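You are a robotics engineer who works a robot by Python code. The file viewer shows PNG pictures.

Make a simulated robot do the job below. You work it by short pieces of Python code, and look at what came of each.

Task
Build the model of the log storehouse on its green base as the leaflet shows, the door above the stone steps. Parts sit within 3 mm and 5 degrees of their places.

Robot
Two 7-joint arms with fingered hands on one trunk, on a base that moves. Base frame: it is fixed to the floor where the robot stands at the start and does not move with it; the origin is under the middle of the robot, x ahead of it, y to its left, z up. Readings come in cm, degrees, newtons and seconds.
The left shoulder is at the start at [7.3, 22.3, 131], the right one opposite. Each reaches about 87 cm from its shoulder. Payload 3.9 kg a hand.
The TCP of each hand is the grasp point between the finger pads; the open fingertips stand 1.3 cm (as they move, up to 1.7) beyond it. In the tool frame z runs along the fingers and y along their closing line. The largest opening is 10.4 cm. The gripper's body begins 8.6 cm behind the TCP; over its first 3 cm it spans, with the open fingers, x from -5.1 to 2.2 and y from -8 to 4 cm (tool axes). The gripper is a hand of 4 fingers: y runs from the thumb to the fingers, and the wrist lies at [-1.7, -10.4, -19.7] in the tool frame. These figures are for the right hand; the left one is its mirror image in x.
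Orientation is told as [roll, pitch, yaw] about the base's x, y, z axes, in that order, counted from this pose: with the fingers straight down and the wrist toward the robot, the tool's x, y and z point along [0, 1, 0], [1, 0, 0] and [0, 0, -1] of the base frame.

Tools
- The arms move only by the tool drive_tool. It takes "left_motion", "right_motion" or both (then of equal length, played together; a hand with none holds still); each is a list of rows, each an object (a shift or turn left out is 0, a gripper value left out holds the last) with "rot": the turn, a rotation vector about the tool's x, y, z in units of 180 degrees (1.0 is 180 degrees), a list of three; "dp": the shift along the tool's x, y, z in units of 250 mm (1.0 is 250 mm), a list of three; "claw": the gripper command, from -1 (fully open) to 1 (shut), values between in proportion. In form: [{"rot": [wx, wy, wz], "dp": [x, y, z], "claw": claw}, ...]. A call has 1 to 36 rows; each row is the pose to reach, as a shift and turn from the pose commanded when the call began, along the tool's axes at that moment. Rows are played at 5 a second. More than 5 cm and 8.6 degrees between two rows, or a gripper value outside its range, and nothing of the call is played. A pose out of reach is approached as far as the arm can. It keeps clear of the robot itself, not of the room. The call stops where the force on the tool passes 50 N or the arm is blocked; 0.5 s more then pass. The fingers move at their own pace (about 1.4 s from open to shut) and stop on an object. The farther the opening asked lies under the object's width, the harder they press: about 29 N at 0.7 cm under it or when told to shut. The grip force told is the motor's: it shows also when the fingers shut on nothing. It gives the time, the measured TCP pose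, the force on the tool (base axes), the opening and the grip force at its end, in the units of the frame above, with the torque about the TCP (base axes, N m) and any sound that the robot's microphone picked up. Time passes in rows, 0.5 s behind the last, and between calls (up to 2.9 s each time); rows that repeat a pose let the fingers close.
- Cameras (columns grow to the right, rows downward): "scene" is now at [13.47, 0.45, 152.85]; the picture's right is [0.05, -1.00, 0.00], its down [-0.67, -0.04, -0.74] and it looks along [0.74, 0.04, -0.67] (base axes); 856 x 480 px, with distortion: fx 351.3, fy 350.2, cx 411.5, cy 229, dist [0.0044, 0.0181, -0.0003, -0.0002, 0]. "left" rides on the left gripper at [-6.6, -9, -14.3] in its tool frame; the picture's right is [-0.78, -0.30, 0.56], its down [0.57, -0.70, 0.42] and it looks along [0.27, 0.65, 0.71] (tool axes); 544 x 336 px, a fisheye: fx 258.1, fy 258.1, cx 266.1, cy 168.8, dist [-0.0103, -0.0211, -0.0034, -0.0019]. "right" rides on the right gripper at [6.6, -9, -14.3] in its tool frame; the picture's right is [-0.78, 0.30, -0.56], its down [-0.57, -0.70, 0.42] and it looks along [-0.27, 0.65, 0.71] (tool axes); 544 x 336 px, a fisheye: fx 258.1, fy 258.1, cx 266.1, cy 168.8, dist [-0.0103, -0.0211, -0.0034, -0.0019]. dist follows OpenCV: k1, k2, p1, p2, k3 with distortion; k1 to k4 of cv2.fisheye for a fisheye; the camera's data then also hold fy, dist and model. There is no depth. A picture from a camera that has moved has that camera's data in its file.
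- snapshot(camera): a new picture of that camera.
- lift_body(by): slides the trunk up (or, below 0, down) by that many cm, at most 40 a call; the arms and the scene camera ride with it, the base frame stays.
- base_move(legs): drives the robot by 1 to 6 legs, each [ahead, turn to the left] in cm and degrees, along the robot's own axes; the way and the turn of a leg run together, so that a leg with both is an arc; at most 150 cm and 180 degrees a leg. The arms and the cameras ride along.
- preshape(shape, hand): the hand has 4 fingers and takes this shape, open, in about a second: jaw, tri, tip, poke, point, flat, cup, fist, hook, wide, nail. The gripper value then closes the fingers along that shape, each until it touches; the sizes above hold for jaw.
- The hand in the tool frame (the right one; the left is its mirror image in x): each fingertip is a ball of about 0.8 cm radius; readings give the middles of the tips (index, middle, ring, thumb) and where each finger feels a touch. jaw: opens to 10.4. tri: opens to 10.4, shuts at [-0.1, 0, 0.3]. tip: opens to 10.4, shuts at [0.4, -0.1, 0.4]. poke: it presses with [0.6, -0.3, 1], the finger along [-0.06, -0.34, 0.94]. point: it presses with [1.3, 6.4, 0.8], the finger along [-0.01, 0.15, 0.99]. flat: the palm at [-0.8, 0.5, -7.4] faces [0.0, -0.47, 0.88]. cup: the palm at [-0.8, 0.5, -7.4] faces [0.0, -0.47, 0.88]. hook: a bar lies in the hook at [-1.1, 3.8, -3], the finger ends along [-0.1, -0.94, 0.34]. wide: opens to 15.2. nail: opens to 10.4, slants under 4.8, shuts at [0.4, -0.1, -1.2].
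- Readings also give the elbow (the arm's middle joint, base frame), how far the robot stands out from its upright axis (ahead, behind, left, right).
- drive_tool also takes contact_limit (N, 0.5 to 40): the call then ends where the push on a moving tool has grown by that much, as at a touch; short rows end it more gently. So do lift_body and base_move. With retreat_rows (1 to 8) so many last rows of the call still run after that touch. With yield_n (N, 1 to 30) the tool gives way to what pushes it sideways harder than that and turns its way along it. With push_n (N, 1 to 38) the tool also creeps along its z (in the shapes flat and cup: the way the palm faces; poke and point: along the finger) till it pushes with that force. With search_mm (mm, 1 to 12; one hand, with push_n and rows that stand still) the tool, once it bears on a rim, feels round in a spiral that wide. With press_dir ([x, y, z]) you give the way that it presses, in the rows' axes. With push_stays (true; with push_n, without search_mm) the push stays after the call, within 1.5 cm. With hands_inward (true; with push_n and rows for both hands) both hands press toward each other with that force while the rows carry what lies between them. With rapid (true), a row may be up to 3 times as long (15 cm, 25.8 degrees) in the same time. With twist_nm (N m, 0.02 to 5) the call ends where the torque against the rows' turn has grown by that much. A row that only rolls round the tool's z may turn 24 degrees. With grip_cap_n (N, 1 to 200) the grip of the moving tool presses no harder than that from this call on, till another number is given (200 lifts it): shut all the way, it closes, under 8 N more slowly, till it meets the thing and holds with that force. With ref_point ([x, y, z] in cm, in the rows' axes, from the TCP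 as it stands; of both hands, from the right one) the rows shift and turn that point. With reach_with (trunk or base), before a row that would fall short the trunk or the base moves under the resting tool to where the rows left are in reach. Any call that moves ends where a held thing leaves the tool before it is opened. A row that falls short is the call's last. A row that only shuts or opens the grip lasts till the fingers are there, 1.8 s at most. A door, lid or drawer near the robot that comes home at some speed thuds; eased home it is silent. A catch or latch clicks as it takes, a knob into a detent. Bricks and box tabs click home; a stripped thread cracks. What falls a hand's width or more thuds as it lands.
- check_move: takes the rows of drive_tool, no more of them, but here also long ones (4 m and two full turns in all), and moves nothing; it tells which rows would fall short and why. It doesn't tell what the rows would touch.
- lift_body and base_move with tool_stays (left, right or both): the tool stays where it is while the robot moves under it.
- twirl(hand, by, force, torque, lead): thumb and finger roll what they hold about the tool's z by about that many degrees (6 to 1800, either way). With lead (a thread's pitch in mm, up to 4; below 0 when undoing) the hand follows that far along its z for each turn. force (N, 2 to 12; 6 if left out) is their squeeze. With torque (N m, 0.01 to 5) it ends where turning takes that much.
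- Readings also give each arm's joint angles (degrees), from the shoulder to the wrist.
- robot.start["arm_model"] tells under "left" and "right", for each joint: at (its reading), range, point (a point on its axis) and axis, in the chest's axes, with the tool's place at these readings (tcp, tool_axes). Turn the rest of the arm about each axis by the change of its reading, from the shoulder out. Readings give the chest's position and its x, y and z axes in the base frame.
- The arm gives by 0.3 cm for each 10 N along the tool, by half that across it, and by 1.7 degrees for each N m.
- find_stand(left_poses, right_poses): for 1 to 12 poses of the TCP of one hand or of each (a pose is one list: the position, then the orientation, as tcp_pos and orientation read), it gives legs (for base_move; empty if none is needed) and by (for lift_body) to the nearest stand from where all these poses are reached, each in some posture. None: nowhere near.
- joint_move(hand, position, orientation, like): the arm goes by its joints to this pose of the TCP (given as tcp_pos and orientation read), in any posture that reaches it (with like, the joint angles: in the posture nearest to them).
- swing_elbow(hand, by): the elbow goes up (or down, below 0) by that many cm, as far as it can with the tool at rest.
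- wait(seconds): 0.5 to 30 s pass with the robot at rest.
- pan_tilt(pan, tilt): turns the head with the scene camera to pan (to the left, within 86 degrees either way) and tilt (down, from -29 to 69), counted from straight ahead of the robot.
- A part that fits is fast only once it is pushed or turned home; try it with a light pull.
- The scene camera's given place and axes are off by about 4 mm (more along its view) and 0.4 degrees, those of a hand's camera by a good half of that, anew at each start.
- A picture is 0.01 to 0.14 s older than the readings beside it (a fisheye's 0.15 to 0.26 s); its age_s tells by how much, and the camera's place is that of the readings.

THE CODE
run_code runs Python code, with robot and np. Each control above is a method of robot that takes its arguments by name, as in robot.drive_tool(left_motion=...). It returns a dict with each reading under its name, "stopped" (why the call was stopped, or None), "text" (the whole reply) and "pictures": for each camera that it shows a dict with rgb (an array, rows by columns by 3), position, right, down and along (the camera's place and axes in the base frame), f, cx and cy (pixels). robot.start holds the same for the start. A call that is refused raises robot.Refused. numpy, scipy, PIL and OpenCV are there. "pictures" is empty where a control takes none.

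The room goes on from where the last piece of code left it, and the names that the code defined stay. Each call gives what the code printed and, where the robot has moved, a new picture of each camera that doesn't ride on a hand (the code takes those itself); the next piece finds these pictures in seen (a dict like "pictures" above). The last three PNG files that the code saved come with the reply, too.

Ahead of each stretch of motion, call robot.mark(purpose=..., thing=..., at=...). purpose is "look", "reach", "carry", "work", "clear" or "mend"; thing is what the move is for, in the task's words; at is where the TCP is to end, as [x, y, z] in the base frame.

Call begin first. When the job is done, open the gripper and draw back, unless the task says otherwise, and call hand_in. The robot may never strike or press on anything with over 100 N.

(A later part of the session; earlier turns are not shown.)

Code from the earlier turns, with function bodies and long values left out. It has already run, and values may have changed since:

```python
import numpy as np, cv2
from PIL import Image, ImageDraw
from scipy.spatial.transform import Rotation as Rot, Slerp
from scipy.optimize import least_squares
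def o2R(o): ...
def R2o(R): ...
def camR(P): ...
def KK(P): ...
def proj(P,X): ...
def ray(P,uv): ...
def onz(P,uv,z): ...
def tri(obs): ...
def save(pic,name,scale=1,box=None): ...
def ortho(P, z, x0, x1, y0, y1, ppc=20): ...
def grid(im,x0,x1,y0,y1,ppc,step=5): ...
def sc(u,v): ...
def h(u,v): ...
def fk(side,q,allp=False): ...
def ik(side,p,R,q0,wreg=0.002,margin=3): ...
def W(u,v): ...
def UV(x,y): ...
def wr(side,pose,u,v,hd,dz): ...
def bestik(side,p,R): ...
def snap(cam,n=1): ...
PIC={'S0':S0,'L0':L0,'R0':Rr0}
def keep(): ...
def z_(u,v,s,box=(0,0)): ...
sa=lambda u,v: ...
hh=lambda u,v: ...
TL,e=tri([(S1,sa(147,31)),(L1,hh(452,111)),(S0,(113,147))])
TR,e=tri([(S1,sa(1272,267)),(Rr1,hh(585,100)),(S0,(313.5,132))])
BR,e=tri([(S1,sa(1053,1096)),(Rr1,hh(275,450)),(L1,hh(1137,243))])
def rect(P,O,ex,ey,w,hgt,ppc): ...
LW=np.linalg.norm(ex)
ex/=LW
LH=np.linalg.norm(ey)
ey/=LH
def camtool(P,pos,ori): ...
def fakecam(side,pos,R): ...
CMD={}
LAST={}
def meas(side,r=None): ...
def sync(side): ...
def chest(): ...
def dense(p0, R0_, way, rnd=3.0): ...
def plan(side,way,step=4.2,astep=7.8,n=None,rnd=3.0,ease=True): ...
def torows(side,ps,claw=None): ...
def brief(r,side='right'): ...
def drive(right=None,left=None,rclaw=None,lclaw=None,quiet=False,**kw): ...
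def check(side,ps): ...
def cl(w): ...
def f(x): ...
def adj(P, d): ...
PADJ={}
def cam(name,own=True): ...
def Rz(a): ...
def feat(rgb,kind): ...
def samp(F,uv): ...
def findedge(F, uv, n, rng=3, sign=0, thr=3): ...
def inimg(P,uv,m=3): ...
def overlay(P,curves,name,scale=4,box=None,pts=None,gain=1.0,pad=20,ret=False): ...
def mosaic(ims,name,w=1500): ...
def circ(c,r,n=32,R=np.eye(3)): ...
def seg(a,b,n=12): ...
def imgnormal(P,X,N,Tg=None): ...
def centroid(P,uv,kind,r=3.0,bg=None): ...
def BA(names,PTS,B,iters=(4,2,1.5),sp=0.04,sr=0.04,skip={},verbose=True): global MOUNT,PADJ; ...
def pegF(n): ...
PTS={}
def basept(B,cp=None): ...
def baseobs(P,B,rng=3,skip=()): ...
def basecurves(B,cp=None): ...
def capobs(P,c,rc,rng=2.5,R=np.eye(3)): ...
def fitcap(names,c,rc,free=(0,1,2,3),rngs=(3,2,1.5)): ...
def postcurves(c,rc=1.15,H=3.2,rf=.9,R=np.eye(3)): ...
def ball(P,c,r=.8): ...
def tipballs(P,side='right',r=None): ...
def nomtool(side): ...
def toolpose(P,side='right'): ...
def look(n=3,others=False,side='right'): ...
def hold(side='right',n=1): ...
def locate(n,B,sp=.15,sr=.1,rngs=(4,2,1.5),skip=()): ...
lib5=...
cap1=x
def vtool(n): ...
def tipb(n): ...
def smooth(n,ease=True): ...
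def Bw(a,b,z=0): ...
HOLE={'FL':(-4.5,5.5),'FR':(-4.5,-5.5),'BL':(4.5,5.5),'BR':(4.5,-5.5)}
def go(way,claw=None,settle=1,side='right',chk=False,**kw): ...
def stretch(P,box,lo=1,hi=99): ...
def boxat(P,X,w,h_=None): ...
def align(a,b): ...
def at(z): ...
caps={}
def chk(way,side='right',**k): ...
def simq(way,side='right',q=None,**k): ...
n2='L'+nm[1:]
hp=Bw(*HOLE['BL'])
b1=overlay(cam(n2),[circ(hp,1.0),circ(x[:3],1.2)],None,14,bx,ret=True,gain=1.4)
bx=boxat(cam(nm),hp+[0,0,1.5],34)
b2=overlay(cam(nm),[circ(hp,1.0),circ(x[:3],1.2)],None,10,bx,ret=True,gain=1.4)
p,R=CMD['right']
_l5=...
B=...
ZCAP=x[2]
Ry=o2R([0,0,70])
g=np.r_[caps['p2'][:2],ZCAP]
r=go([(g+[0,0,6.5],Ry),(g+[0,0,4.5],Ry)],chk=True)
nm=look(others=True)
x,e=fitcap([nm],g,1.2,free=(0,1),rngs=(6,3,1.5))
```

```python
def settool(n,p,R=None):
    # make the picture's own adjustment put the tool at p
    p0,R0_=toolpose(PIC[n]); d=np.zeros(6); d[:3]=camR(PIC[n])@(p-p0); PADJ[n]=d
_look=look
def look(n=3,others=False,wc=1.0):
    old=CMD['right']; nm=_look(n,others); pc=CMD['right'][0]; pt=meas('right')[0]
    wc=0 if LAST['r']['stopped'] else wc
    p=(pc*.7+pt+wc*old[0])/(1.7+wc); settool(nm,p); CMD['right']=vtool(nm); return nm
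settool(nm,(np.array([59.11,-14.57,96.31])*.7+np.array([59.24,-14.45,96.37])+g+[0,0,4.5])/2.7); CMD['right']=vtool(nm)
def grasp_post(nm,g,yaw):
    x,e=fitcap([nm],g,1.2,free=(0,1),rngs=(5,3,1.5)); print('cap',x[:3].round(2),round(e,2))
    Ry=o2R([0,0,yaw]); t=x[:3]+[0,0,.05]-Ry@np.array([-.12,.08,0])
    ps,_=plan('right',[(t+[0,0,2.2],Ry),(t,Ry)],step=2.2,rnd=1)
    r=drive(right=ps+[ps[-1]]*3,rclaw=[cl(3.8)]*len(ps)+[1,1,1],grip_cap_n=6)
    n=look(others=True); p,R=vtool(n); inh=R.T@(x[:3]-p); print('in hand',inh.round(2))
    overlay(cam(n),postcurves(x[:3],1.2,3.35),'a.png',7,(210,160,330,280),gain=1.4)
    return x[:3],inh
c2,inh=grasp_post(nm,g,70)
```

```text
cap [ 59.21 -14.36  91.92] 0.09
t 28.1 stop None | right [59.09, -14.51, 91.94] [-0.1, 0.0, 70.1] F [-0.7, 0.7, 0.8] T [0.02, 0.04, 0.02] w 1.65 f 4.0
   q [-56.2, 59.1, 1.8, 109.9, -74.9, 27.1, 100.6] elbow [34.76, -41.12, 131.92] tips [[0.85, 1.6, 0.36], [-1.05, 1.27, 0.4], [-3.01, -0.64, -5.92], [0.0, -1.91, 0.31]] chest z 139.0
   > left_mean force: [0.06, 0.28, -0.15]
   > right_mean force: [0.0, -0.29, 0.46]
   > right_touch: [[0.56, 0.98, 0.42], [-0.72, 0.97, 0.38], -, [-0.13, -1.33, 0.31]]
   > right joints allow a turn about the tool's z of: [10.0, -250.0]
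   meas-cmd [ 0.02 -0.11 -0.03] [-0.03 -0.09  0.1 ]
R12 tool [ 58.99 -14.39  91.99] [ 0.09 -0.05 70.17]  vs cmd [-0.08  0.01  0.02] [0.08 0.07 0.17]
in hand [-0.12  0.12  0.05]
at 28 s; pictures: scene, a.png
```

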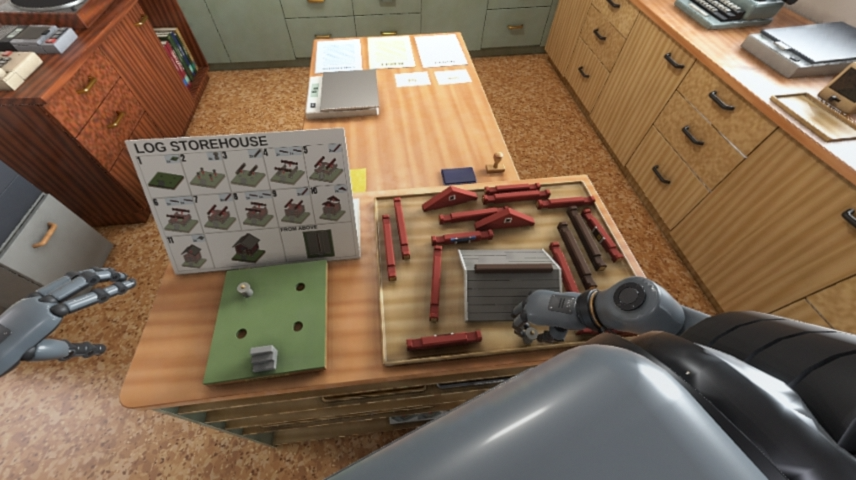

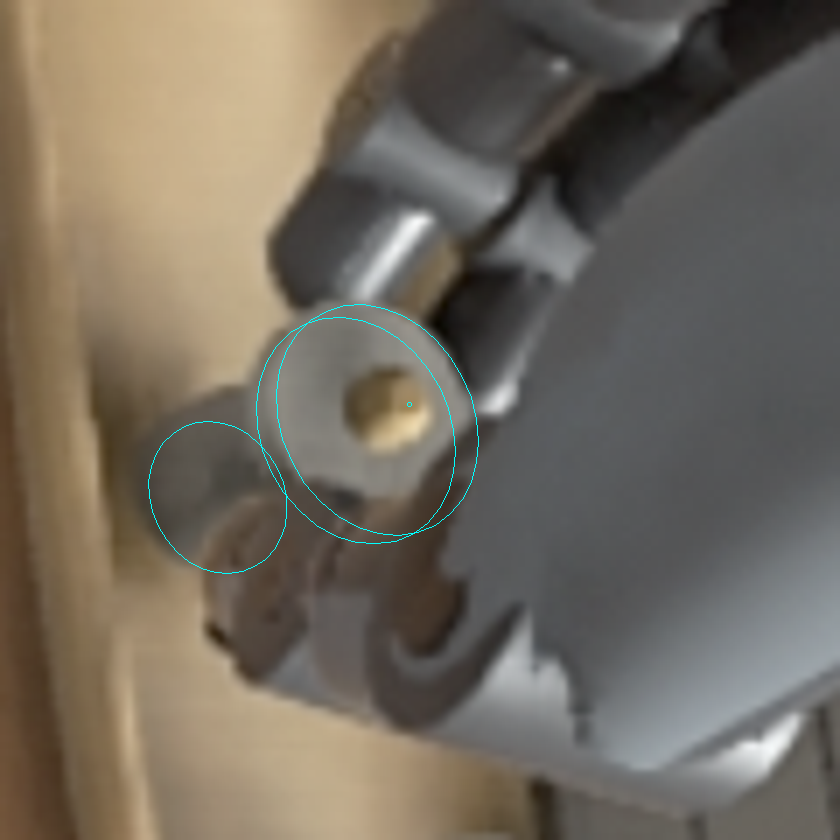

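```python
from scipy.spatial import ConvexHull
def hullpts(P,X):
    u=proj(P,X); h_=ConvexHull(u).vertices; return h_
def footmodel(foot,ax,rf=.92):
    Rr=align(np.array([0,0,1.]),ax); an=np.arange(48)*2*np.pi/48; N=np.stack([np.cos(an),np.sin(an),0*an],1)@Rr.T
    return N,Rr
def footobs(P,foot,cap,rng,rf=.92):
    ax=cap-foot; ax/=np.linalg.norm(ax); N,Rr=footmodel(foot,ax)
    v=P['position']-foot; v/=np.linalg.norm(v); s=np.cross(ax,v); s/=np.linalg.norm(s)
    w=v-(v@ax)*ax; w/=np.linalg.norm(w); keep=N@w>0.05
    A=[(rf*n,0.,n,np.cross(n,ax)) for n in N[keep]]+[(rf*sg*s,hh_,sg*s,ax) for sg in(1,-1) for hh_ in np.arange(.15,1.1,.12)]
    off=np.array([a[0] for a in A]); hs=np.array([a[1] for a in A]); Nn=np.array([a[2]-(ax if a[1]==0 else 0) *0 for a in A]); Tg=np.array([a[3] for a in A])
    X=foot+off+hs[:,None]*ax; u,n=imgnormal(P,X,np.where((hs==0)[:,None],Nn-3*ax*(np.abs(v@ax)<.6),Nn),Tg)
    cen=proj(P,foot+.5*ax); n*=np.sign(((u-cen)*n).sum(1))[:,None]
    a=P['rgb'].astype(np.float32); e,ok,g_=findedge([a[...,0],a[...,1],a[...,2]],u,n,rng,0,4)
    return off[ok],hs[ok],e[ok],n[ok]
def fitfoot(names,foot,cap,rf=.92):
    f_=foot.copy()
    for rng in (3.5,2,1.5):
        O={n:footobs(cam(n),f_,cap,rng,rf) for n in names}
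        def res(y):
            ff=f_.copy(); ff[:2]=y; ax=cap-ff; ax/=np.linalg.norm(ax)
            return np.concatenate([((proj(cam(n),ff+O[n][0]+O[n][1][:,None]*ax)-O[n][2])*O[n][3]).sum(1) for n in names])
        s=least_squares(res,f_[:2],loss='cauchy',f_scale=.4); f_[:2]=s.x
    return f_,O
def post_hover(hn,inh,yaw,mid=()):
    p,R=CMD['right']; Rt=o2R([0,0,yaw]); tgt=Bw(*HOLE[hn],3.38+1.0)-Rt@inh
    robot.mark(purpose='carry',thing='stone post to its socket',at=(tgt-[0,0,1.8]).tolist())
    r=go([(p+[0,0,5.5],R)]+list(mid)+[(tgt+[0,0,3],Rt),(tgt,Rt)],chk=True,rnd=2.5)
def post_measure(hn,inh,nm=None,skip=()):
    nm=nm or look(others=True,n=8); n2='L'+nm[1:]; sk=(list(HOLE).index(hn),)+tuple(skip)
    locate(nm,B,skip=sk); locate(n2,B,skip=sk); CMD['right']=vtool(nm); p,R=CMD['right']
    cap=p+R@inh; foot,O=fitfoot([nm,n2],cap-[0,0,3.38],cap); print('cap',(cap-Bw(*HOLE[hn])).round(2),'foot',(foot-Bw(*HOLE[hn])).round(2))
    ims=[]
    for n,w,sc_ in ((n2,24,15),(nm,30,12)):
        bx=boxat(cam(n),cap-[0,0,2],w); ims.append(overlay(stretch(cam(n),bx,1,97),[circ(cap,1.2),circ(foot,.92),circ(Bw(*HOLE[hn]),1.02)],None,sc_,bx,ret=True,pts=O[n][2]))
    mosaic(ims,'a.png'); return nm,cap,foot
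post_hover('FL',inh,70)
nm,cap,foot=post_measure('FL',inh,skip=(2,))
save(PIC[nm],'r.png',2)
```

```text
t 33.4 stop None | right [51.66, 42.52, 94.55] [0.0, 0.2, 70.2] F [-0.7, 0.2, -0.1] T [-0.05, -0.02, 0.0] w 1.66 f 6.2
   q [46.6, 13.9, -80.7, 85.4, 16.6, -55.1, 57.9] elbow [57.34, -1.42, 119.9] tips [[0.85, 1.5, 0.32], [-1.05, 1.27, 0.4], [-2.99, -0.37, -6.41], [-0.08, -1.85, 0.39]] chest z 138.97
   > right_touch: [[0.48, 0.99, 0.27], [-0.83, 0.93, 0.42], -, [-0.12, -1.23, 0.33]]
   > right joints allow a turn about the tool's z of: [60.0, -100.0]
   meas-cmd [-0.16  0.02 -0.26] [-0.19  0.07  0.2 ]
R13 tool [51.61 42.53 94.55] [ 0.08  0.14 70.22]  vs cmd [-0.21  0.03 -0.25] [-0.11  0.12  0.22]
R13 world shift [0.13 0.01 0.2 ] rot [-0.03 -0.07  0.05] 55 rms 0.19
L13 world shift [-0.03  0.1   0.02] rot [-0.04  0.02  0.03] 71 rms 0.21
cap [-0.06  0.04  4.33] foot [-0.24  0.07  0.95]
at 33 s; pictures: scene, a.png, r.png
```

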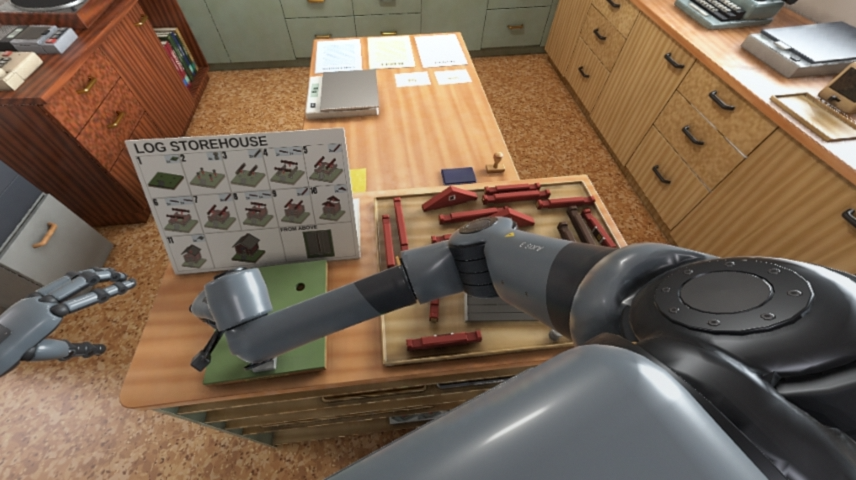

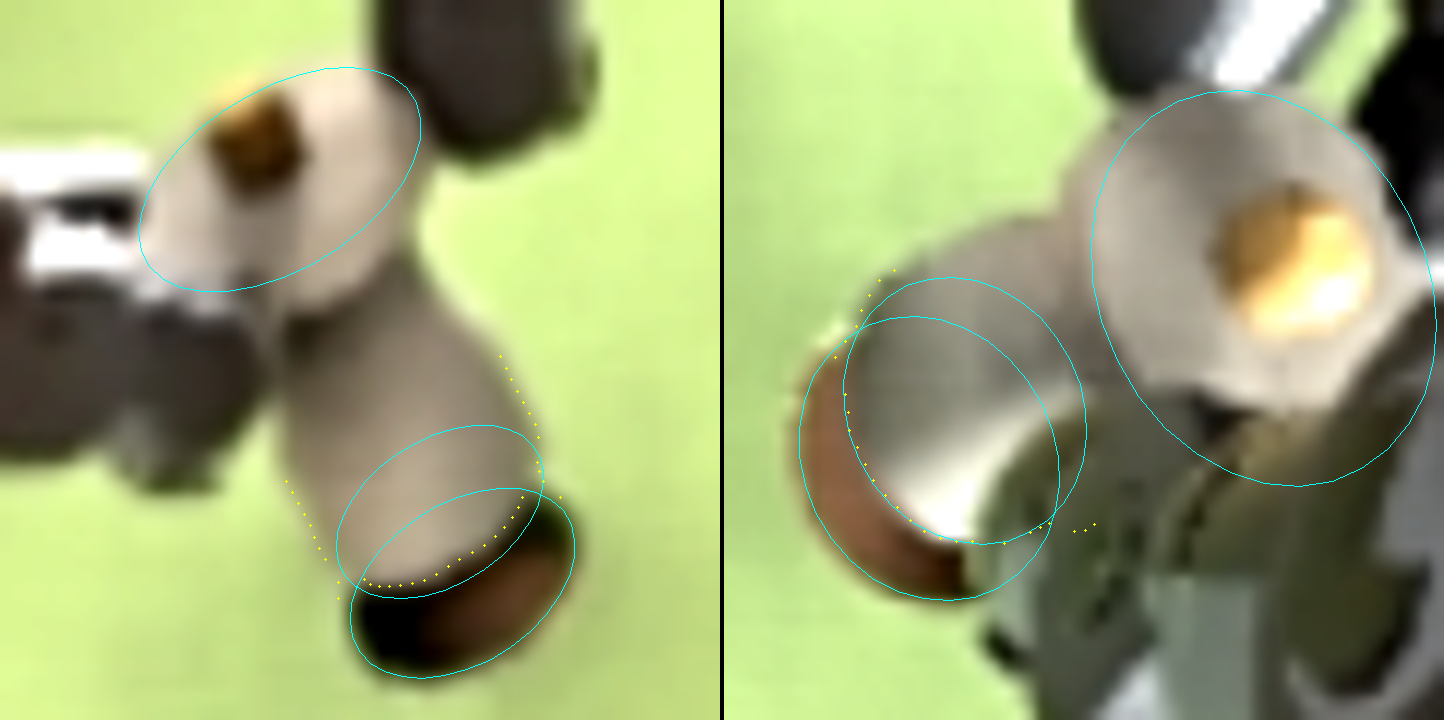

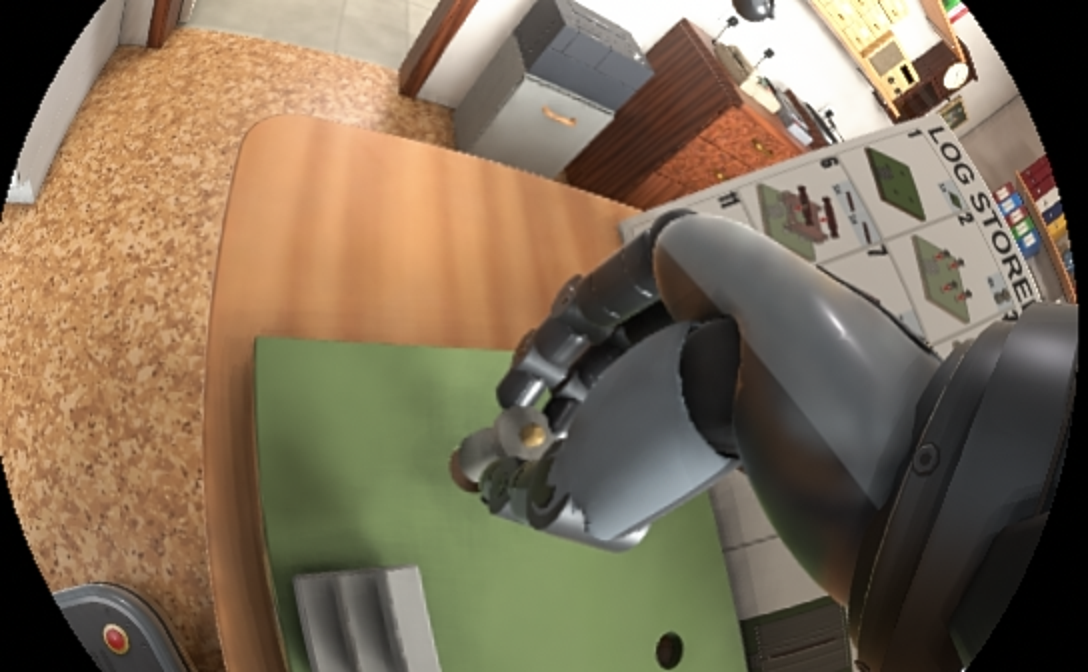

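```python
def fitfoot(names,foot,cap,rs=1.0,rb=.85,free=2):
    y=np.r_[foot,rs,rb]
    def mod(y,off,hs):
        ax=cap-y[:3]; ax/=np.linalg.norm(ax); return y[:3]+off/.92*np.where(hs==0,y[4],y[3])[:,None]+hs[:,None]*ax
    for rng in (3.5,2.2,2):
        O={n:footobs(cam(n),y[:3],cap,rng) for n in names}
        for n in names: k=(O[n][1]==0)|(O[n][1]>.35); O[n]=tuple(a[k] for a in O[n])
        def res(z):
            yy=y.copy(); yy[:free]=z
            return np.concatenate([((proj(cam(n),mod(yy,O[n][0],O[n][1]))-O[n][2])*O[n][3]).sum(1) for n in names])
        s=least_squares(res,y[:free],loss='cauchy',f_scale=.5); y[:free]=s.x
    print('foot fit',y[2:].round(2),np.median(np.abs(s.fun)).round(2))
    return y[:3].copy(),O
n2='L'+nm[1:]
f5,O=fitfoot([nm,n2],foot,cap,free=5); print(f5-Bw(*HOLE['FL']))
f2,O=fitfoot([nm,n2],foot,cap); print(f2-Bw(*HOLE['FL']))
```

```text
foot fit [91.56  1.02  1.01] 0.17
[-0.28476738  0.09315702  1.18073042]
foot fit [91.33  1.    0.85] 0.48
[-0.34930222  0.0967268   0.95308347]
at 33 s; pictures: none, as the robot has not moved
```

```python
def post_insert(hn,cap,foot,k=.8):
    p,R=CMD['right']; ax=cap-foot; ax/=np.linalg.norm(ax); dR=Rot.from_rotvec(k*Rot.from_matrix(align(ax,np.array([0,0,1.]))).as_rotvec()).as_matrix()
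    ft=R.T@(foot-p); Rn=dR@R; hp=Bw(*HOLE[hn]); at=lambda z:(hp+[0,0,z]-Rn@ft,Rn)
    z0=(foot-hp)[2]
    ps=[at(z0-.2),at(.55),at(.3)]+[at(z) for z in np.arange(.05,-1.1,-.25)]
    r=drive(right=ps,contact_limit=3)
    nm=look(others=True); n2='L'+nm[1:]; locate(nm,B,skip=(0,1,2,3)[:0]+(list(HOLE).index(hn),)); locate(n2,B,skip=(list(HOLE).index(hn),))
    p,R=vtool(nm); CMD['right']=(p,R); print('foot now',(p+R@ft-hp).round(2))
    bx=boxat(cam(n2),hp+[0,0,1.5],26); b1=overlay(cam(n2),[circ(hp,1.0),circ(hp+[0,0,2.59],1.2)],None,14,bx,ret=True,gain=1.4)
    bx=boxat(cam(nm),hp+[0,0,1.5],36); b2=overlay(cam(nm),[circ(hp,1.0),circ(hp+[0,0,2.59],1.2)],None,10,bx,ret=True,gain=1.4)
    mosaic([b1,b2],'a.png'); return nm
nm=post_insert('FL',cap,f5)
```

```text
t 35.7 stop stopped in row 8 (right hand): the force on the tool changed by as much as was asked; the commanded pose now lies on the row's line, as far along as the tool got | right [52.0, 42.44, 92.82] [-3.3, -0.2, 70.0] F [-0.4, -0.1, 1.4] T [0.0, -0.02, -0.01] w 1.68 f 5.7
   q [45.9, 12.0, -82.5, 82.1, 12.8, -55.4, 58.7] elbow [56.68, -0.95, 119.13] tips [[0.85, 1.5, 0.32], [-1.05, 1.27, 0.4], [-2.99, -0.37, -6.41], [-0.08, -1.85, 0.39]] chest z 138.93
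   > right_touch: [[0.45, 0.98, 0.26], [-0.76, 0.92, 0.4], -, [-0.12, -1.1, 0.3]]
   > right joints allow a turn about the tool's z of: [50.0, -50.0]
   > stopped in row 8 (right hand): the force on the tool changed by as much as was asked; the commanded pose now lies on the row's line, as far along as the tool got
   meas-cmd [ 0.14 -0.05  0.19] [-0.01  0.02 -0.27]
   (synced)
R14 tool [51.88 42.41 92.95] [-3.37 -0.15 70.24]  vs cmd [-0.12 -0.03  0.13] [-0.07 -0.05  0.24]
R14 world shift [ 0.06  0.05 -0.13] rot [0.   0.01 0.01] 54 rms 0.17
L14 world shift [-0.01  0.05  0.05] rot [-0.02  0.02  0.01] 64 rms 0.2
foot now [ 0.08 -0.03 -0.76]
at 36 s; pictures: scene, a.png
```

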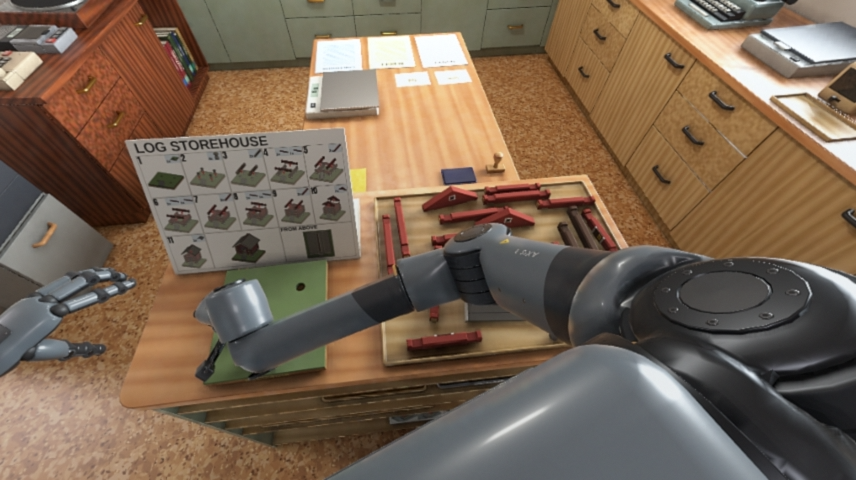

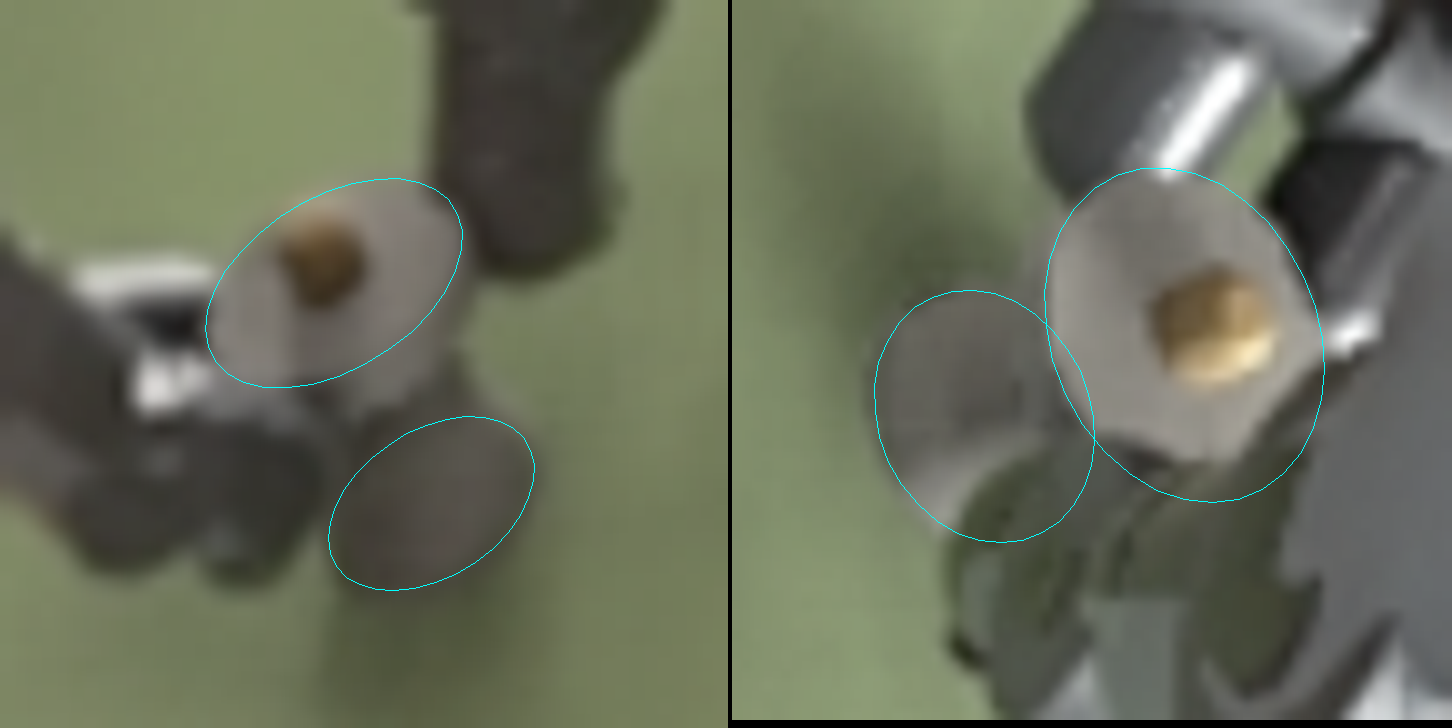

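```python
def leave_and_go(way,w0,w1=None,up=5.0,chk=True,what='part',mk=None,**kw):
    p,R=CMD['right']
    ps,ii=plan('right',[(p+[0,0,up],R)]+way,rnd=kw.pop('rnd',2.5),**kw); ps=ps+[ps[-1]]
    if chk:
        t=robot.check_move(right_motion=torows('right',ps[:36]))['text']
        if 'every row is in reach' not in t: print(t); raise Exception('check')
    robot.mark(purpose='clear',thing=what,at=(p+[0,0,up]).tolist())
    drive(right=[(p,R)],rclaw=cl(w0),quiet=True)
    if mk: robot.mark(purpose='reach',thing=mk[0],at=[float(v) for v in mk[1]])
    w1=w0 if w1 is None else w1
    return drive(right=ps,rclaw=[cl(w0 if i<1.05 else w1) for i in np.r_[ii,ii[-1]]])
g=np.r_[caps['p3'][:2],ZCAP]; Ry=o2R([0,0,70])
r=leave_and_go([(g+[0,0,6.5],Ry),(g+[0,0,4.5],Ry)],3.8,what='second stone post',mk=('third stone post',g))
nm=look(others=True); n2='L'+nm[1:]; locate(n2,B,skip=(0,2))
for hn in ('FL','BL'):
    hp=Bw(*HOLE[hn]); x,e=fitcap([n2],hp+[0,0,2.59],1.2,free=(0,1)); print(hn,x[:3]-hp,e)
save(PIC[n2],'l.png',4,(320,100,544,290))
c3,inh=grasp_post(nm,g,70)
```

```text
t 42.1 stop None | right [60.46, -19.86, 96.47] [0.0, 0.0, 69.7] F [0.0, -0.2, -0.5] T [0.01, 0.0, -0.03] w 3.79 f 0.1
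   q [-62.1, 48.9, 18.5, 110.1, -75.9, 43.3, 97.1] elbow [29.8, -40.61, 131.76] tips [[0.85, 2.54, 0.36], [-1.04, 2.76, 0.49], [-3.01, -0.72, -5.42], [-0.04, -2.75, 0.32]] chest z 139.2
   > right joints allow a turn about the tool's z of: [70.0, -260.0]
   meas-cmd [-0.21 -0.07  0.05] [ 0.   0.  -0.3]
R15 tool [ 60.3  -19.94  96.46] [ 0.1  -0.03 69.76]  vs cmd [-0.37 -0.15  0.04] [ 0.06  0.08 -0.24]
L15 world shift [0.01 0.02 0.03] rot [-0.04  0.02  0.01] 84 rms 0.18
FL [ 0.01063626 -0.04801713  2.59      ] 0.07375558254204115
BL [0.06507057 0.0817022  2.59      ] 0.09945824081860596
cap [ 60.69 -19.64  91.92] 0.16
t 44.9 stop None | right [60.41, -19.65, 91.95] [0.0, 0.0, 69.7] F [0.5, 0.2, 0.1] T [0.02, -0.03, 0.0] w 1.79 f 4.1
   q [-56.2, 47.0, 11.9, 103.4, -77.0, 41.4, 93.0] elbow [30.36, -39.61, 129.11] tips [[0.75, 1.59, 0.45], [-1.08, 1.42, 0.47], [-3.03, -0.71, -5.7], [0.0, -1.83, 0.21]] chest z 139.2
   > left_mean force: [0.14, -0.13, 0.01]
   > right_mean force: [-0.1, 0.11, 0.2]
   > right_touch: [[0.47, 1.05, 0.28], [-0.8, 1.02, 0.4], -, [-0.13, -1.25, 0.28]]
   > right joints allow a turn about the tool's z of: [30.0, -250.0]
   meas-cmd [-0.14  0.02 -0.02] [ 0.   0.  -0.3]
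R16 tool [ 60.5  -19.69  91.95] [ 0.06  0.04 69.76]  vs cmd [-0.05 -0.01 -0.01] [-0.02  0.07 -0.24]
in hand [-0.18  0.1   0.04]
at 45 s; pictures: scene, l.png, a.png
```

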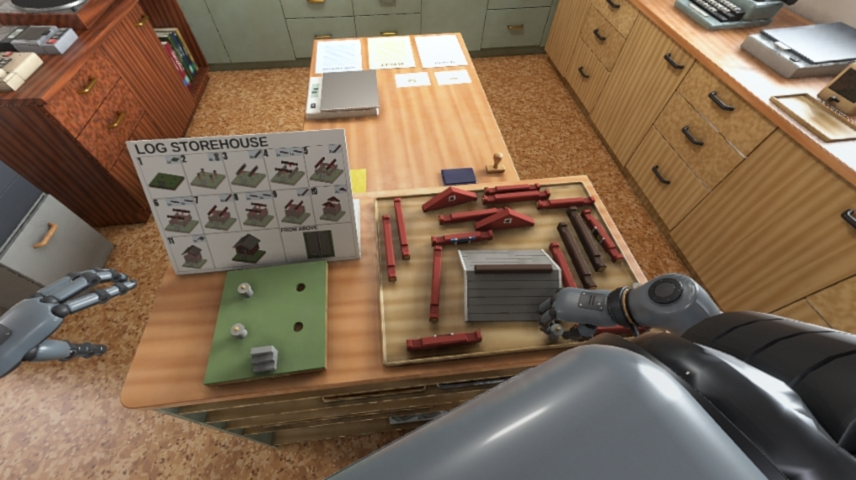

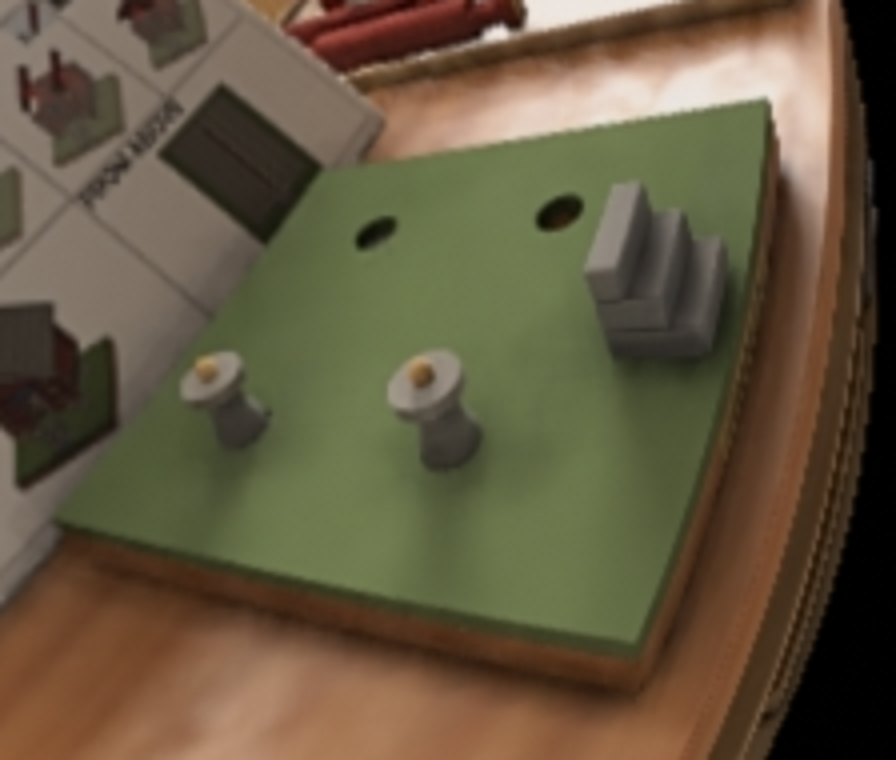

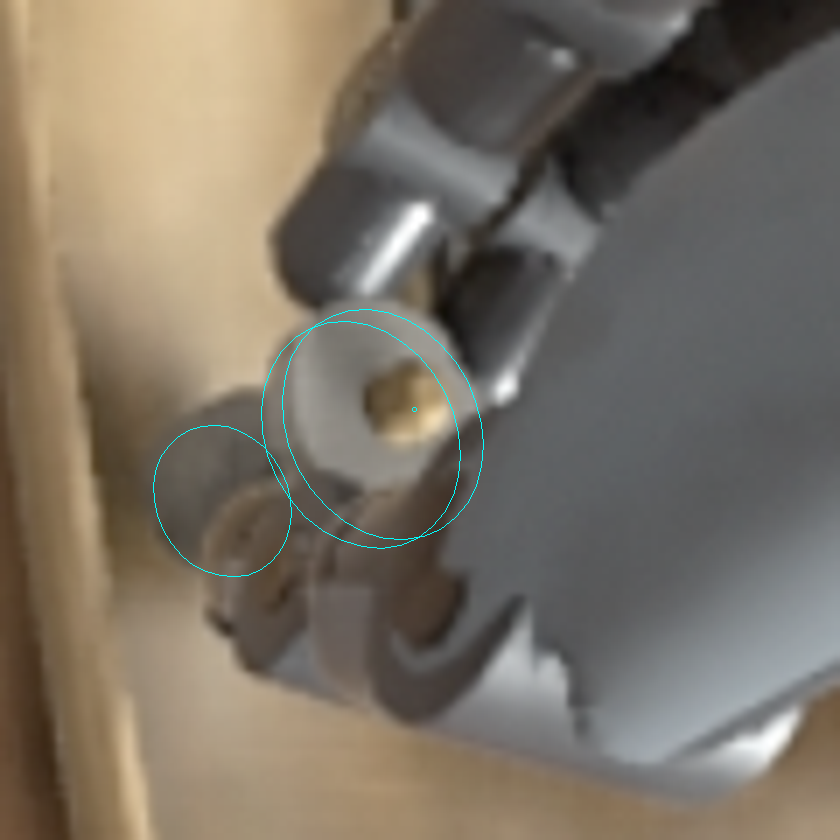

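```python
def post_measure(hn,inh,nm=None,skip=()):
    nm=nm or look(others=True,n=10); n2='L'+nm[1:]; sk=(list(HOLE).index(hn),)+tuple(skip)
    locate(nm,B,skip=sk); locate(n2,B,skip=sk); CMD['right']=vtool(nm); p,R=CMD['right']
    cap=p+R@inh; foot,O=fitfoot([nm,n2],cap-[0,0,3.2],cap,1.02,1.01,free=3); print('cap',(cap-Bw(*HOLE[hn])).round(2),'foot',(foot-Bw(*HOLE[hn])).round(2))
    ims=[]
    for n,w,sc_ in ((n2,24,15),(nm,30,12)):
        bx=boxat(cam(n),cap-[0,0,2],w); ims.append(overlay(stretch(cam(n),bx,1,97),[circ(cap,1.2),circ(foot,1.01),circ(Bw(*HOLE[hn]),1.02)],None,sc_,bx,ret=True,pts=O[n][2]))
    mosaic(ims,'a.png'); return nm,cap,foot
inh=inh+[.08,.06,0]
post_hover('BR',inh,25)
nm,cap,foot=post_measure('BR',inh,skip=(0,2))
save(PIC[nm],'r.png',2.5)
# leaflet plane, from the calibrated cameras
TL,e=tri([(cam('S1'),sa(147,31)),(cam('L1'),hh(452,111)),(cam('S0'),(113,147))]);print(TL,e)
TR,e=tri([(cam('S1'),sa(1272,267)),(cam('R1'),hh(585,100)),(cam('S0'),(313.5,132))]);print(TR,e)
BR,e=tri([(cam('S1'),sa(1053,1096)),(cam('R1'),hh(275,450)),(cam('L1'),hh(1137,243))]);print(BR,e)
ex=(TR-TL); LW=np.linalg.norm(ex); ex/=LW; ey=BR-TR; LH=np.linalg.norm(ey); ey/=LH; print(LW,LH)
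def leaf(n,a0,b0,w,h_,ppc,gam=1.6):
    im=rect(cam(n),TL+a0*ex+b0*ey,ex,ey,w,h_,ppc).astype(np.float32); im=np.clip(im/np.percentile(im,90),0,1)**(1/gam); return Image.fromarray((im*255).astype(np.uint8))
mosaic([leaf(nm,11,20,11,9,65),leaf(nm,16,11,9,9,65),leaf('R10',0.5,11.5,8.5,8.5,65),leaf('R8',8.5,11.5,8.5,8.5,65)],'b.png')
```

```text
right hand would fall short: row 10, 11, 12, 13, 14, 15, 16, 17, 18 (row 10: joint 5, 7 at its end (1 is at the shoulder); short by 2.2 cm and 2.0 degrees; another posture of the arm reaches the last pose; with reach_with the robot looks for a place from which the rows are in reach)
right fingertips at the last pose, as now bent (base frame): [[64.2, 35.8, 94.4], [65.0, 34.1, 94.4], [63.8, 31.4, 100.5], [61.5, 33.6, 94.5]]
Traceback (most recent call last):
  File "code38", line 11, in <module>
    post_hover('BR',inh,25)
    ~~~~~~~~~~^^^^^^^^^^^^^
  File "code34", line 30, in post_hover
    r=go([(p+[0,0,5.5],R)]+list(mid)+[(tgt+[0,0,3],Rt),(tgt,Rt)],chk=True,rnd=2.5)
  File "code26", line 10, in go
    if 'every row is in reach' not in r['text']: print(r['text']); raise Exception('check failed')
                                                                   ^^^^^^^^^^^^^^^^^^^^^^^^^^^^^^^
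Exception: check failed
at 45 s; pictures: scene
```

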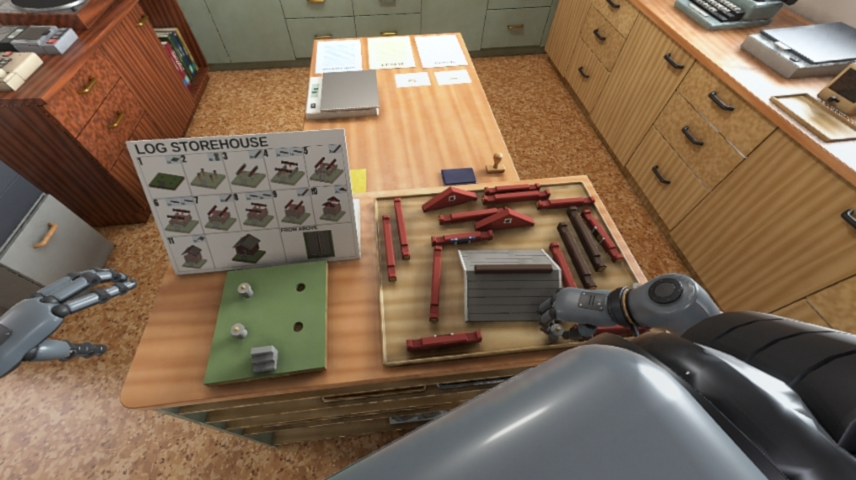

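```python
p,R=CMD['right']
for yaw in (25,35):
  for ym,yy in ((10,70),(10,80),(18,70)):
    Rt=o2R([0,0,yaw]); tgt=Bw(*HOLE['BR'],3.38+1.0)-Rt@inh
    print(yaw,ym,yy,chk([(p+[0,0,5.5],R),([61.5,ym,97.6],o2R([0,0,yy])),(tgt+[0,0,3],Rt),(tgt,Rt)],rnd=2.5).split('\n')[0])
```

```text
25 10 70 right hand would fall short: row 12, 13, 14, 15, 16, 17 (row 12: joint 5, 7 at its end (1 is at the shoulder); short by 2.9 cm and 5.0 degrees; another posture of the arm reaches the last pose; with reach_with the robot looks for a place from which the rows are in reach)
25 10 80 right hand would fall short: row 13, 14, 15, 16, 17, 18 (row 13: joint 5, 7 at its end (1 is at the shoulder); short by 2.9 cm and 7.0 degrees; another posture of the arm reaches the last pose; with reach_with the robot looks for a place from which the rows are in reach)
25 18 70 right hand would fall short: row 13, 14, 15, 16, 17, 18, 19 (row 13: joint 5, 7 at its end (1 is at the shoulder); short by 0.5 cm and 2.0 degrees; another posture of the arm reaches the last pose; with reach_with the robot looks for a place from which the rows are in reach)
35 10 70 right hand would fall short: row 12, 13, 14, 15, 16, 17 (row 12: joint 5, 7 at its end (1 is at the shoulder); short by 1.1 cm and 2.0 degrees; another posture of the arm reaches the last pose; with reach_with the robot looks for a place from which the rows are in reach)
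35 10 80 right hand would fall short: row 13, 14, 15, 16, 17 (row 13: joint 5, 7 at its end (1 is at the shoulder); short by 3.1 cm and 6.0 degrees; another posture of the arm reaches the last pose; with reach_with the robot looks for a place from which the rows are in reach)
35 18 70 right hand would fall short: row 13, 14, 15, 16, 17 (row 13: joint 5, 7 at its end (1 is at the shoulder); short by 2.9 cm and 6.0 degrees; another posture of the arm reaches the last pose; with reach_with the robot looks for a place from which the rows are in reach)
at 45 s; pictures: scene
```

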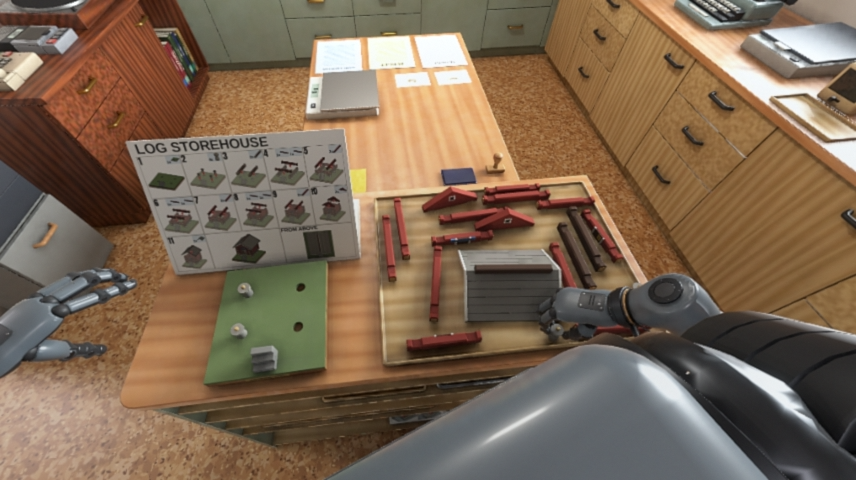

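```python
yaw=25; Rt=o2R([0,0,yaw]); tgt=Bw(*HOLE['BR'],3.38+1.0)-Rt@inh
for xm,ym,zm,yy in ((60,0,97.6,70),(58,10,97.6,70),(58,10,97.6,90),(60,0,102,70),(60,0,102,85),(60,0,102,50),(60,-5,105,70),(61,-5,98,45),(64,0,103,70),(56,5,100,70)):
    way=[(p+[0,0,5.5],R),([xm,ym,zm],o2R([0,0,yy])),(tgt+[0,0,3],Rt),(tgt,Rt)]
    print(xm,ym,zm,yy,chk(way,rnd=2.5).split('\n')[0][:130])
print(simq([(p+[0,0,5.5],R),([60,0,102],o2R([0,0,70])),(tgt+[0,0,3],Rt),(tgt,Rt)]).round(0))
```

```text
60 0 97.6 70 right hand would fall short: row 11, 12, 13, 14, 15, 16, 17 (row 11: joint 5, 7 at its end (1 is at the shoulder); short by 2.2 cm
58 10 97.6 70 right hand would fall short: row 12, 13, 14, 15, 16, 17 (row 12: joint 5, 7 at its end (1 is at the shoulder); short by 3.8 cm and
58 10 97.6 90 right hand would fall short: row 14, 15, 16, 17, 18, 19 (row 14: joint 5, 7 at its end (1 is at the shoulder); short by 3.2 cm and
60 0 102 70 right hand would fall short: row 11, 12, 13, 14, 15, 16, 17 (row 11: joint 5, 7 at its end (1 is at the shoulder); short by 2.2 cm
60 0 102 85 right hand would fall short: row 12, 13, 14, 15, 16, 17 (row 12: joint 5, 7 at its end (1 is at the shoulder); short by 3.3 cm and
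60 0 102 50 right hand would fall short: row 10, 11, 12, 13, 14, 15, 16, 17 (row 10: joint 5, 7 at its end (1 is at the shoulder); short by 3.
60 -5 105 70 right hand would fall short: row 11, 12, 13, 14, 15, 16, 17, 18 (row 11: joint 5, 7 at its end (1 is at the shoulder); short by 0.
61 -5 98 45 right hand would fall short: row 9, 10, 11, 12, 13, 14, 15, 16, 17 (row 9: joint 5, 7 at its end (1 is at the shoulder); short by 
64 0 103 70 right hand would fall short: row 11, 12, 13, 14, 15, 16, 17 (row 11: joint 5, 7 at its end (1 is at the shoulder); short by 1.2 cm
56 5 100 70 right hand would fall short: row 11, 12, 13, 14, 15, 16, 17 (row 11: joint 5, 7 at its end (1 is at the shoulder); short by 2.0 cm
[[ -58.   48.   14.  106.  -77.   42.   95.    0.   30.  -40.  130.]
 [ -62.   50.   18.  112.  -77.   42.  100.    0.   30.  -41.  132.]
 [ -62.   54.   17.  117.  -82.   39.  110.    0.   32.  -41.  133.]
 [ -58.   58.   15.  121.  -89.   37.  122.    0.   34.  -42.  133.]
 [ -53.   60.   12.  125.  -98.   37.  136.    0.   37.  -41.  132.]
 [ -45.   61.    9.  128. -108.   41.  149.    0.   39.  -41.  130.]
 [ -35.   57.    3.  130. -118.   48.  161.    0.   41.  -39.  126.]
 [ -26.   47.   -2.  131. -132.   56.  170.    0.   41.  -35.  121.]
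 [ -22.   30.   -4.  130. -146.   66.  170.    0.   38.  -29.  115.]
 [ -19.   15.   -7.  128. -160.   71.  170.    0.   36.  -23.  112.]
 [ -15.    9.   -7.  123. -162.   70.  170.    2.   36.  -19.  111.]
 [ -12.    5.   -7.  117. -162.   67.  170.    4.   36.  -16.  110.]
 [  -8.    0.   -7.  110. -162.   64.  170.    6.   36.  -13.  110.]
 [  -5.   -4.   -6.  103. -162.   59.  170.    8.   37.  -11.  110.]
 [  -2.   -8.   -5.   95. -162.   52.  170.   10.   37.   -8.  111.]
 [  -1.   -9.   -4.   90. -162.   47.  170.   10.   37.   -7.  111.]
 [  -1.   -9.   -4.   89. -162.   46.  170.   10.   37.   -7.  111.]]
at 45 s; pictures: scene
```

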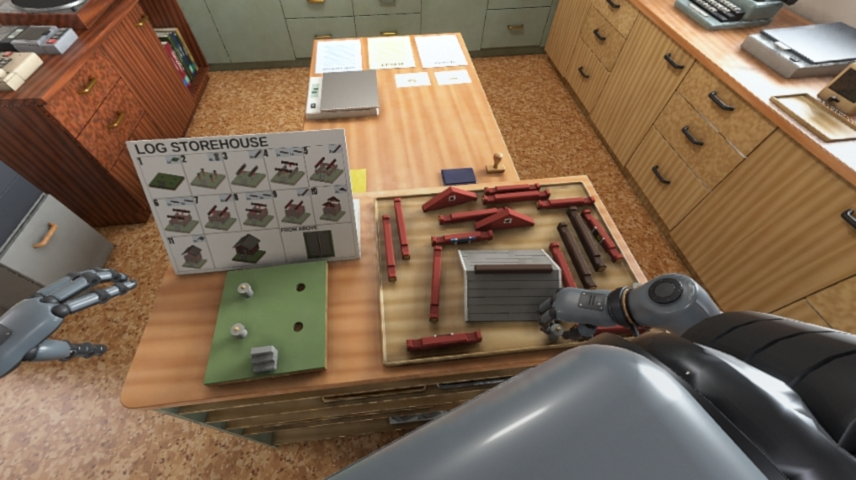

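```python
for hn in ('BR','FR'):
  for yaw in (70,55):
    Rt=o2R([0,0,yaw]); tgt=Bw(*HOLE[hn],3.38+1.0)-Rt@inh
    print(hn,yaw,chk([(p+[0,0,5.5],R),(tgt+[0,0,3],Rt),(tgt,Rt)],rnd=2.5).split('\n')[0][:230])
import itertools
Rt=o2R([0,0,25]); tgt=Bw(*HOLE['BR'],3.38+1.0)-Rt@inh
for (xm,ym),yy,zm in itertools.product(((56,-10),(56,0),(54,10),(59,-10)),(50,70,90),(96.5,)):
    way=[(p+[0,0,4.6],R),([xm,ym,zm],o2R([0,0,yy])),([59,22,97],o2R([0,0,70])),(tgt+[0,0,2],Rt),(tgt,Rt)]
    print(xm,ym,zm,yy,chk(way,rnd=2.5).split('\n')[0][:130])
```

```text
BR 70 every row is in reach
BR 55 right hand would fall short: row 13, 14, 15, 16, 17 (row 13: joint 5, 7 at its end (1 is at the shoulder); short by 2.0 cm and 1.0 degrees; another posture of the arm reaches the last pose; with reach_with the robot looks for a pl
FR 70 right hand would fall short: row 14, 15, 16 (row 14: joint 5, 7 at its end (1 is at the shoulder); short by 2.2 cm and 1.0 degrees; another posture of the arm reaches the last pose; with reach_with the robot looks for a place from
FR 55 right hand would fall short: row 11, 12, 13, 14, 15, 16 (row 11: joint 5, 7 at its end (1 is at the shoulder); short by 0.9 cm and 1.0 degrees; another posture of the arm reaches the last pose; with reach_with the robot looks for 
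56 -10 96.5 50 right hand would fall short: row 13, 14, 15, 16, 17, 18, 19 (row 13: joint 5, 7 at its end (1 is at the shoulder); short by 0.8 cm
56 -10 96.5 70 right hand would fall short: row 13, 14, 15, 16, 17, 18, 19 (row 13: joint 5, 7 at its end (1 is at the shoulder); short by 0.8 cm
56 -10 96.5 90 right hand would fall short: row 13, 14, 15, 16, 17, 18, 19 (row 13: joint 5, 7 at its end (1 is at the shoulder); short by 0.6 cm
56 0 96.5 50 right hand would fall short: row 13, 14, 15, 16, 17, 18, 19 (row 13: joint 5, 7 at its end (1 is at the shoulder); short by 0.8 cm
56 0 96.5 70 right hand would fall short: row 13, 14, 15, 16, 17, 18, 19 (row 13: joint 5, 7 at its end (1 is at the shoulder); short by 0.8 cm
56 0 96.5 90 right hand would fall short: row 13, 14, 15, 16, 17, 18, 19 (row 13: joint 5, 7 at its end (1 is at the shoulder); short by 0.8 cm
54 10 96.5 50 right hand would fall short: row 13, 14, 15, 16, 17, 18, 19 (row 13: joint 5, 7 at its end (1 is at the shoulder); short by 0.7 cm
54 10 96.5 70 right hand would fall short: row 13, 14, 15, 16, 17, 18, 19 (row 13: joint 5, 7 at its end (1 is at the shoulder); short by 0.7 cm
54 10 96.5 90 right hand would fall short: row 14, 15, 16, 17, 18, 19, 20 (row 14: joint 5, 7 at its end (1 is at the shoulder); short by 1.2 cm
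59 -10 96.5 50 right hand would fall short: row 13, 14, 15, 16, 17, 18, 19 (row 13: joint 5, 7 at its end (1 is at the shoulder); short by 0.8 cm
59 -10 96.5 70 right hand would fall short: row 13, 14, 15, 16, 17, 18, 19 (row 13: joint 5, 7 at its end (1 is at the shoulder); short by 0.9 cm
59 -10 96.5 90 right hand would fall short: row 13, 14, 15, 16, 17, 18, 19 (row 13: joint 5, 7 at its end (1 is at the shoulder); short by 0.8 cm
at 45 s; pictures: scene
```

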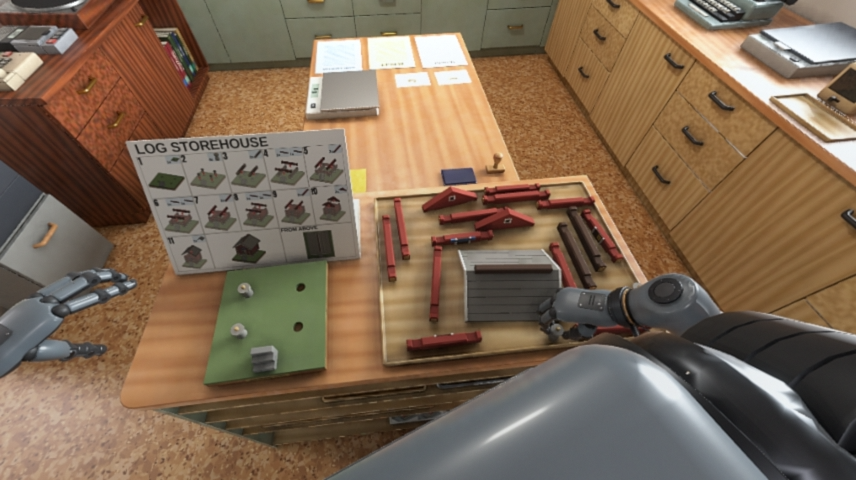

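```python
Rt=o2R([0,0,25]); tgt=Bw(*HOLE['BR'],3.38+1.0)-Rt@inh
good=[]
for (xm,ym),yy,pt in itertools.product(((60,-10),(60,0)),(30,45,60,75),(-12,-22,-32)):
    way=[(p+[0,0,5],R),([xm,ym,98.5],o2R([0,pt,yy])),(tgt+[0,0,3],Rt),(tgt,Rt)]
    t=chk(way,rnd=2.5).split('\n')[0]; print(xm,ym,yy,pt,t[:110])
```

```text
60 -10 30 -12 right hand would fall short: row 11, 12, 13, 14, 15, 16, 17, 18, 19, 20 (row 11: the arm would meet the robot'
60 -10 30 -22 right hand would fall short: row 11, 12, 13, 14, 15, 16, 17, 18, 19, 20 (row 11: the arm would meet the robot'
60 -10 30 -32 every row is in reach
60 -10 45 -12 right hand would fall short: row 10, 11, 12, 13, 14, 15, 16, 17, 18 (row 10: the arm would meet the robot's bo
60 -10 45 -22 every row is in reach
60 -10 45 -32 every row is in reach
60 -10 60 -12 every row is in reach
60 -10 60 -22 every row is in reach
60 -10 60 -32 every row is in reach
60 -10 75 -12 every row is in reach
60 -10 75 -22 every row is in reach
60 -10 75 -32 every row is in reach
60 0 30 -12 right hand would fall short: row 9, 10, 11, 12, 13, 14, 15, 16, 17 (row 9: the arm would meet the robot's body
60 0 30 -22 every row is in reach
60 0 30 -32 every row is in reach
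60 0 45 -12 every row is in reach
60 0 45 -22 every row is in reach
60 0 45 -32 every row is in reach
60 0 60 -12 every row is in reach
60 0 60 -22 every row is in reach
60 0 60 -32 every row is in reach
60 0 75 -12 right hand would fall short: row 12, 13, 14, 15, 16, 17 (row 12: joint 5, 7 at its end (1 is at the shoulder);
60 0 75 -22 every row is in reach
60 0 75 -32 every row is in reach
at 45 s; pictures: scene
```

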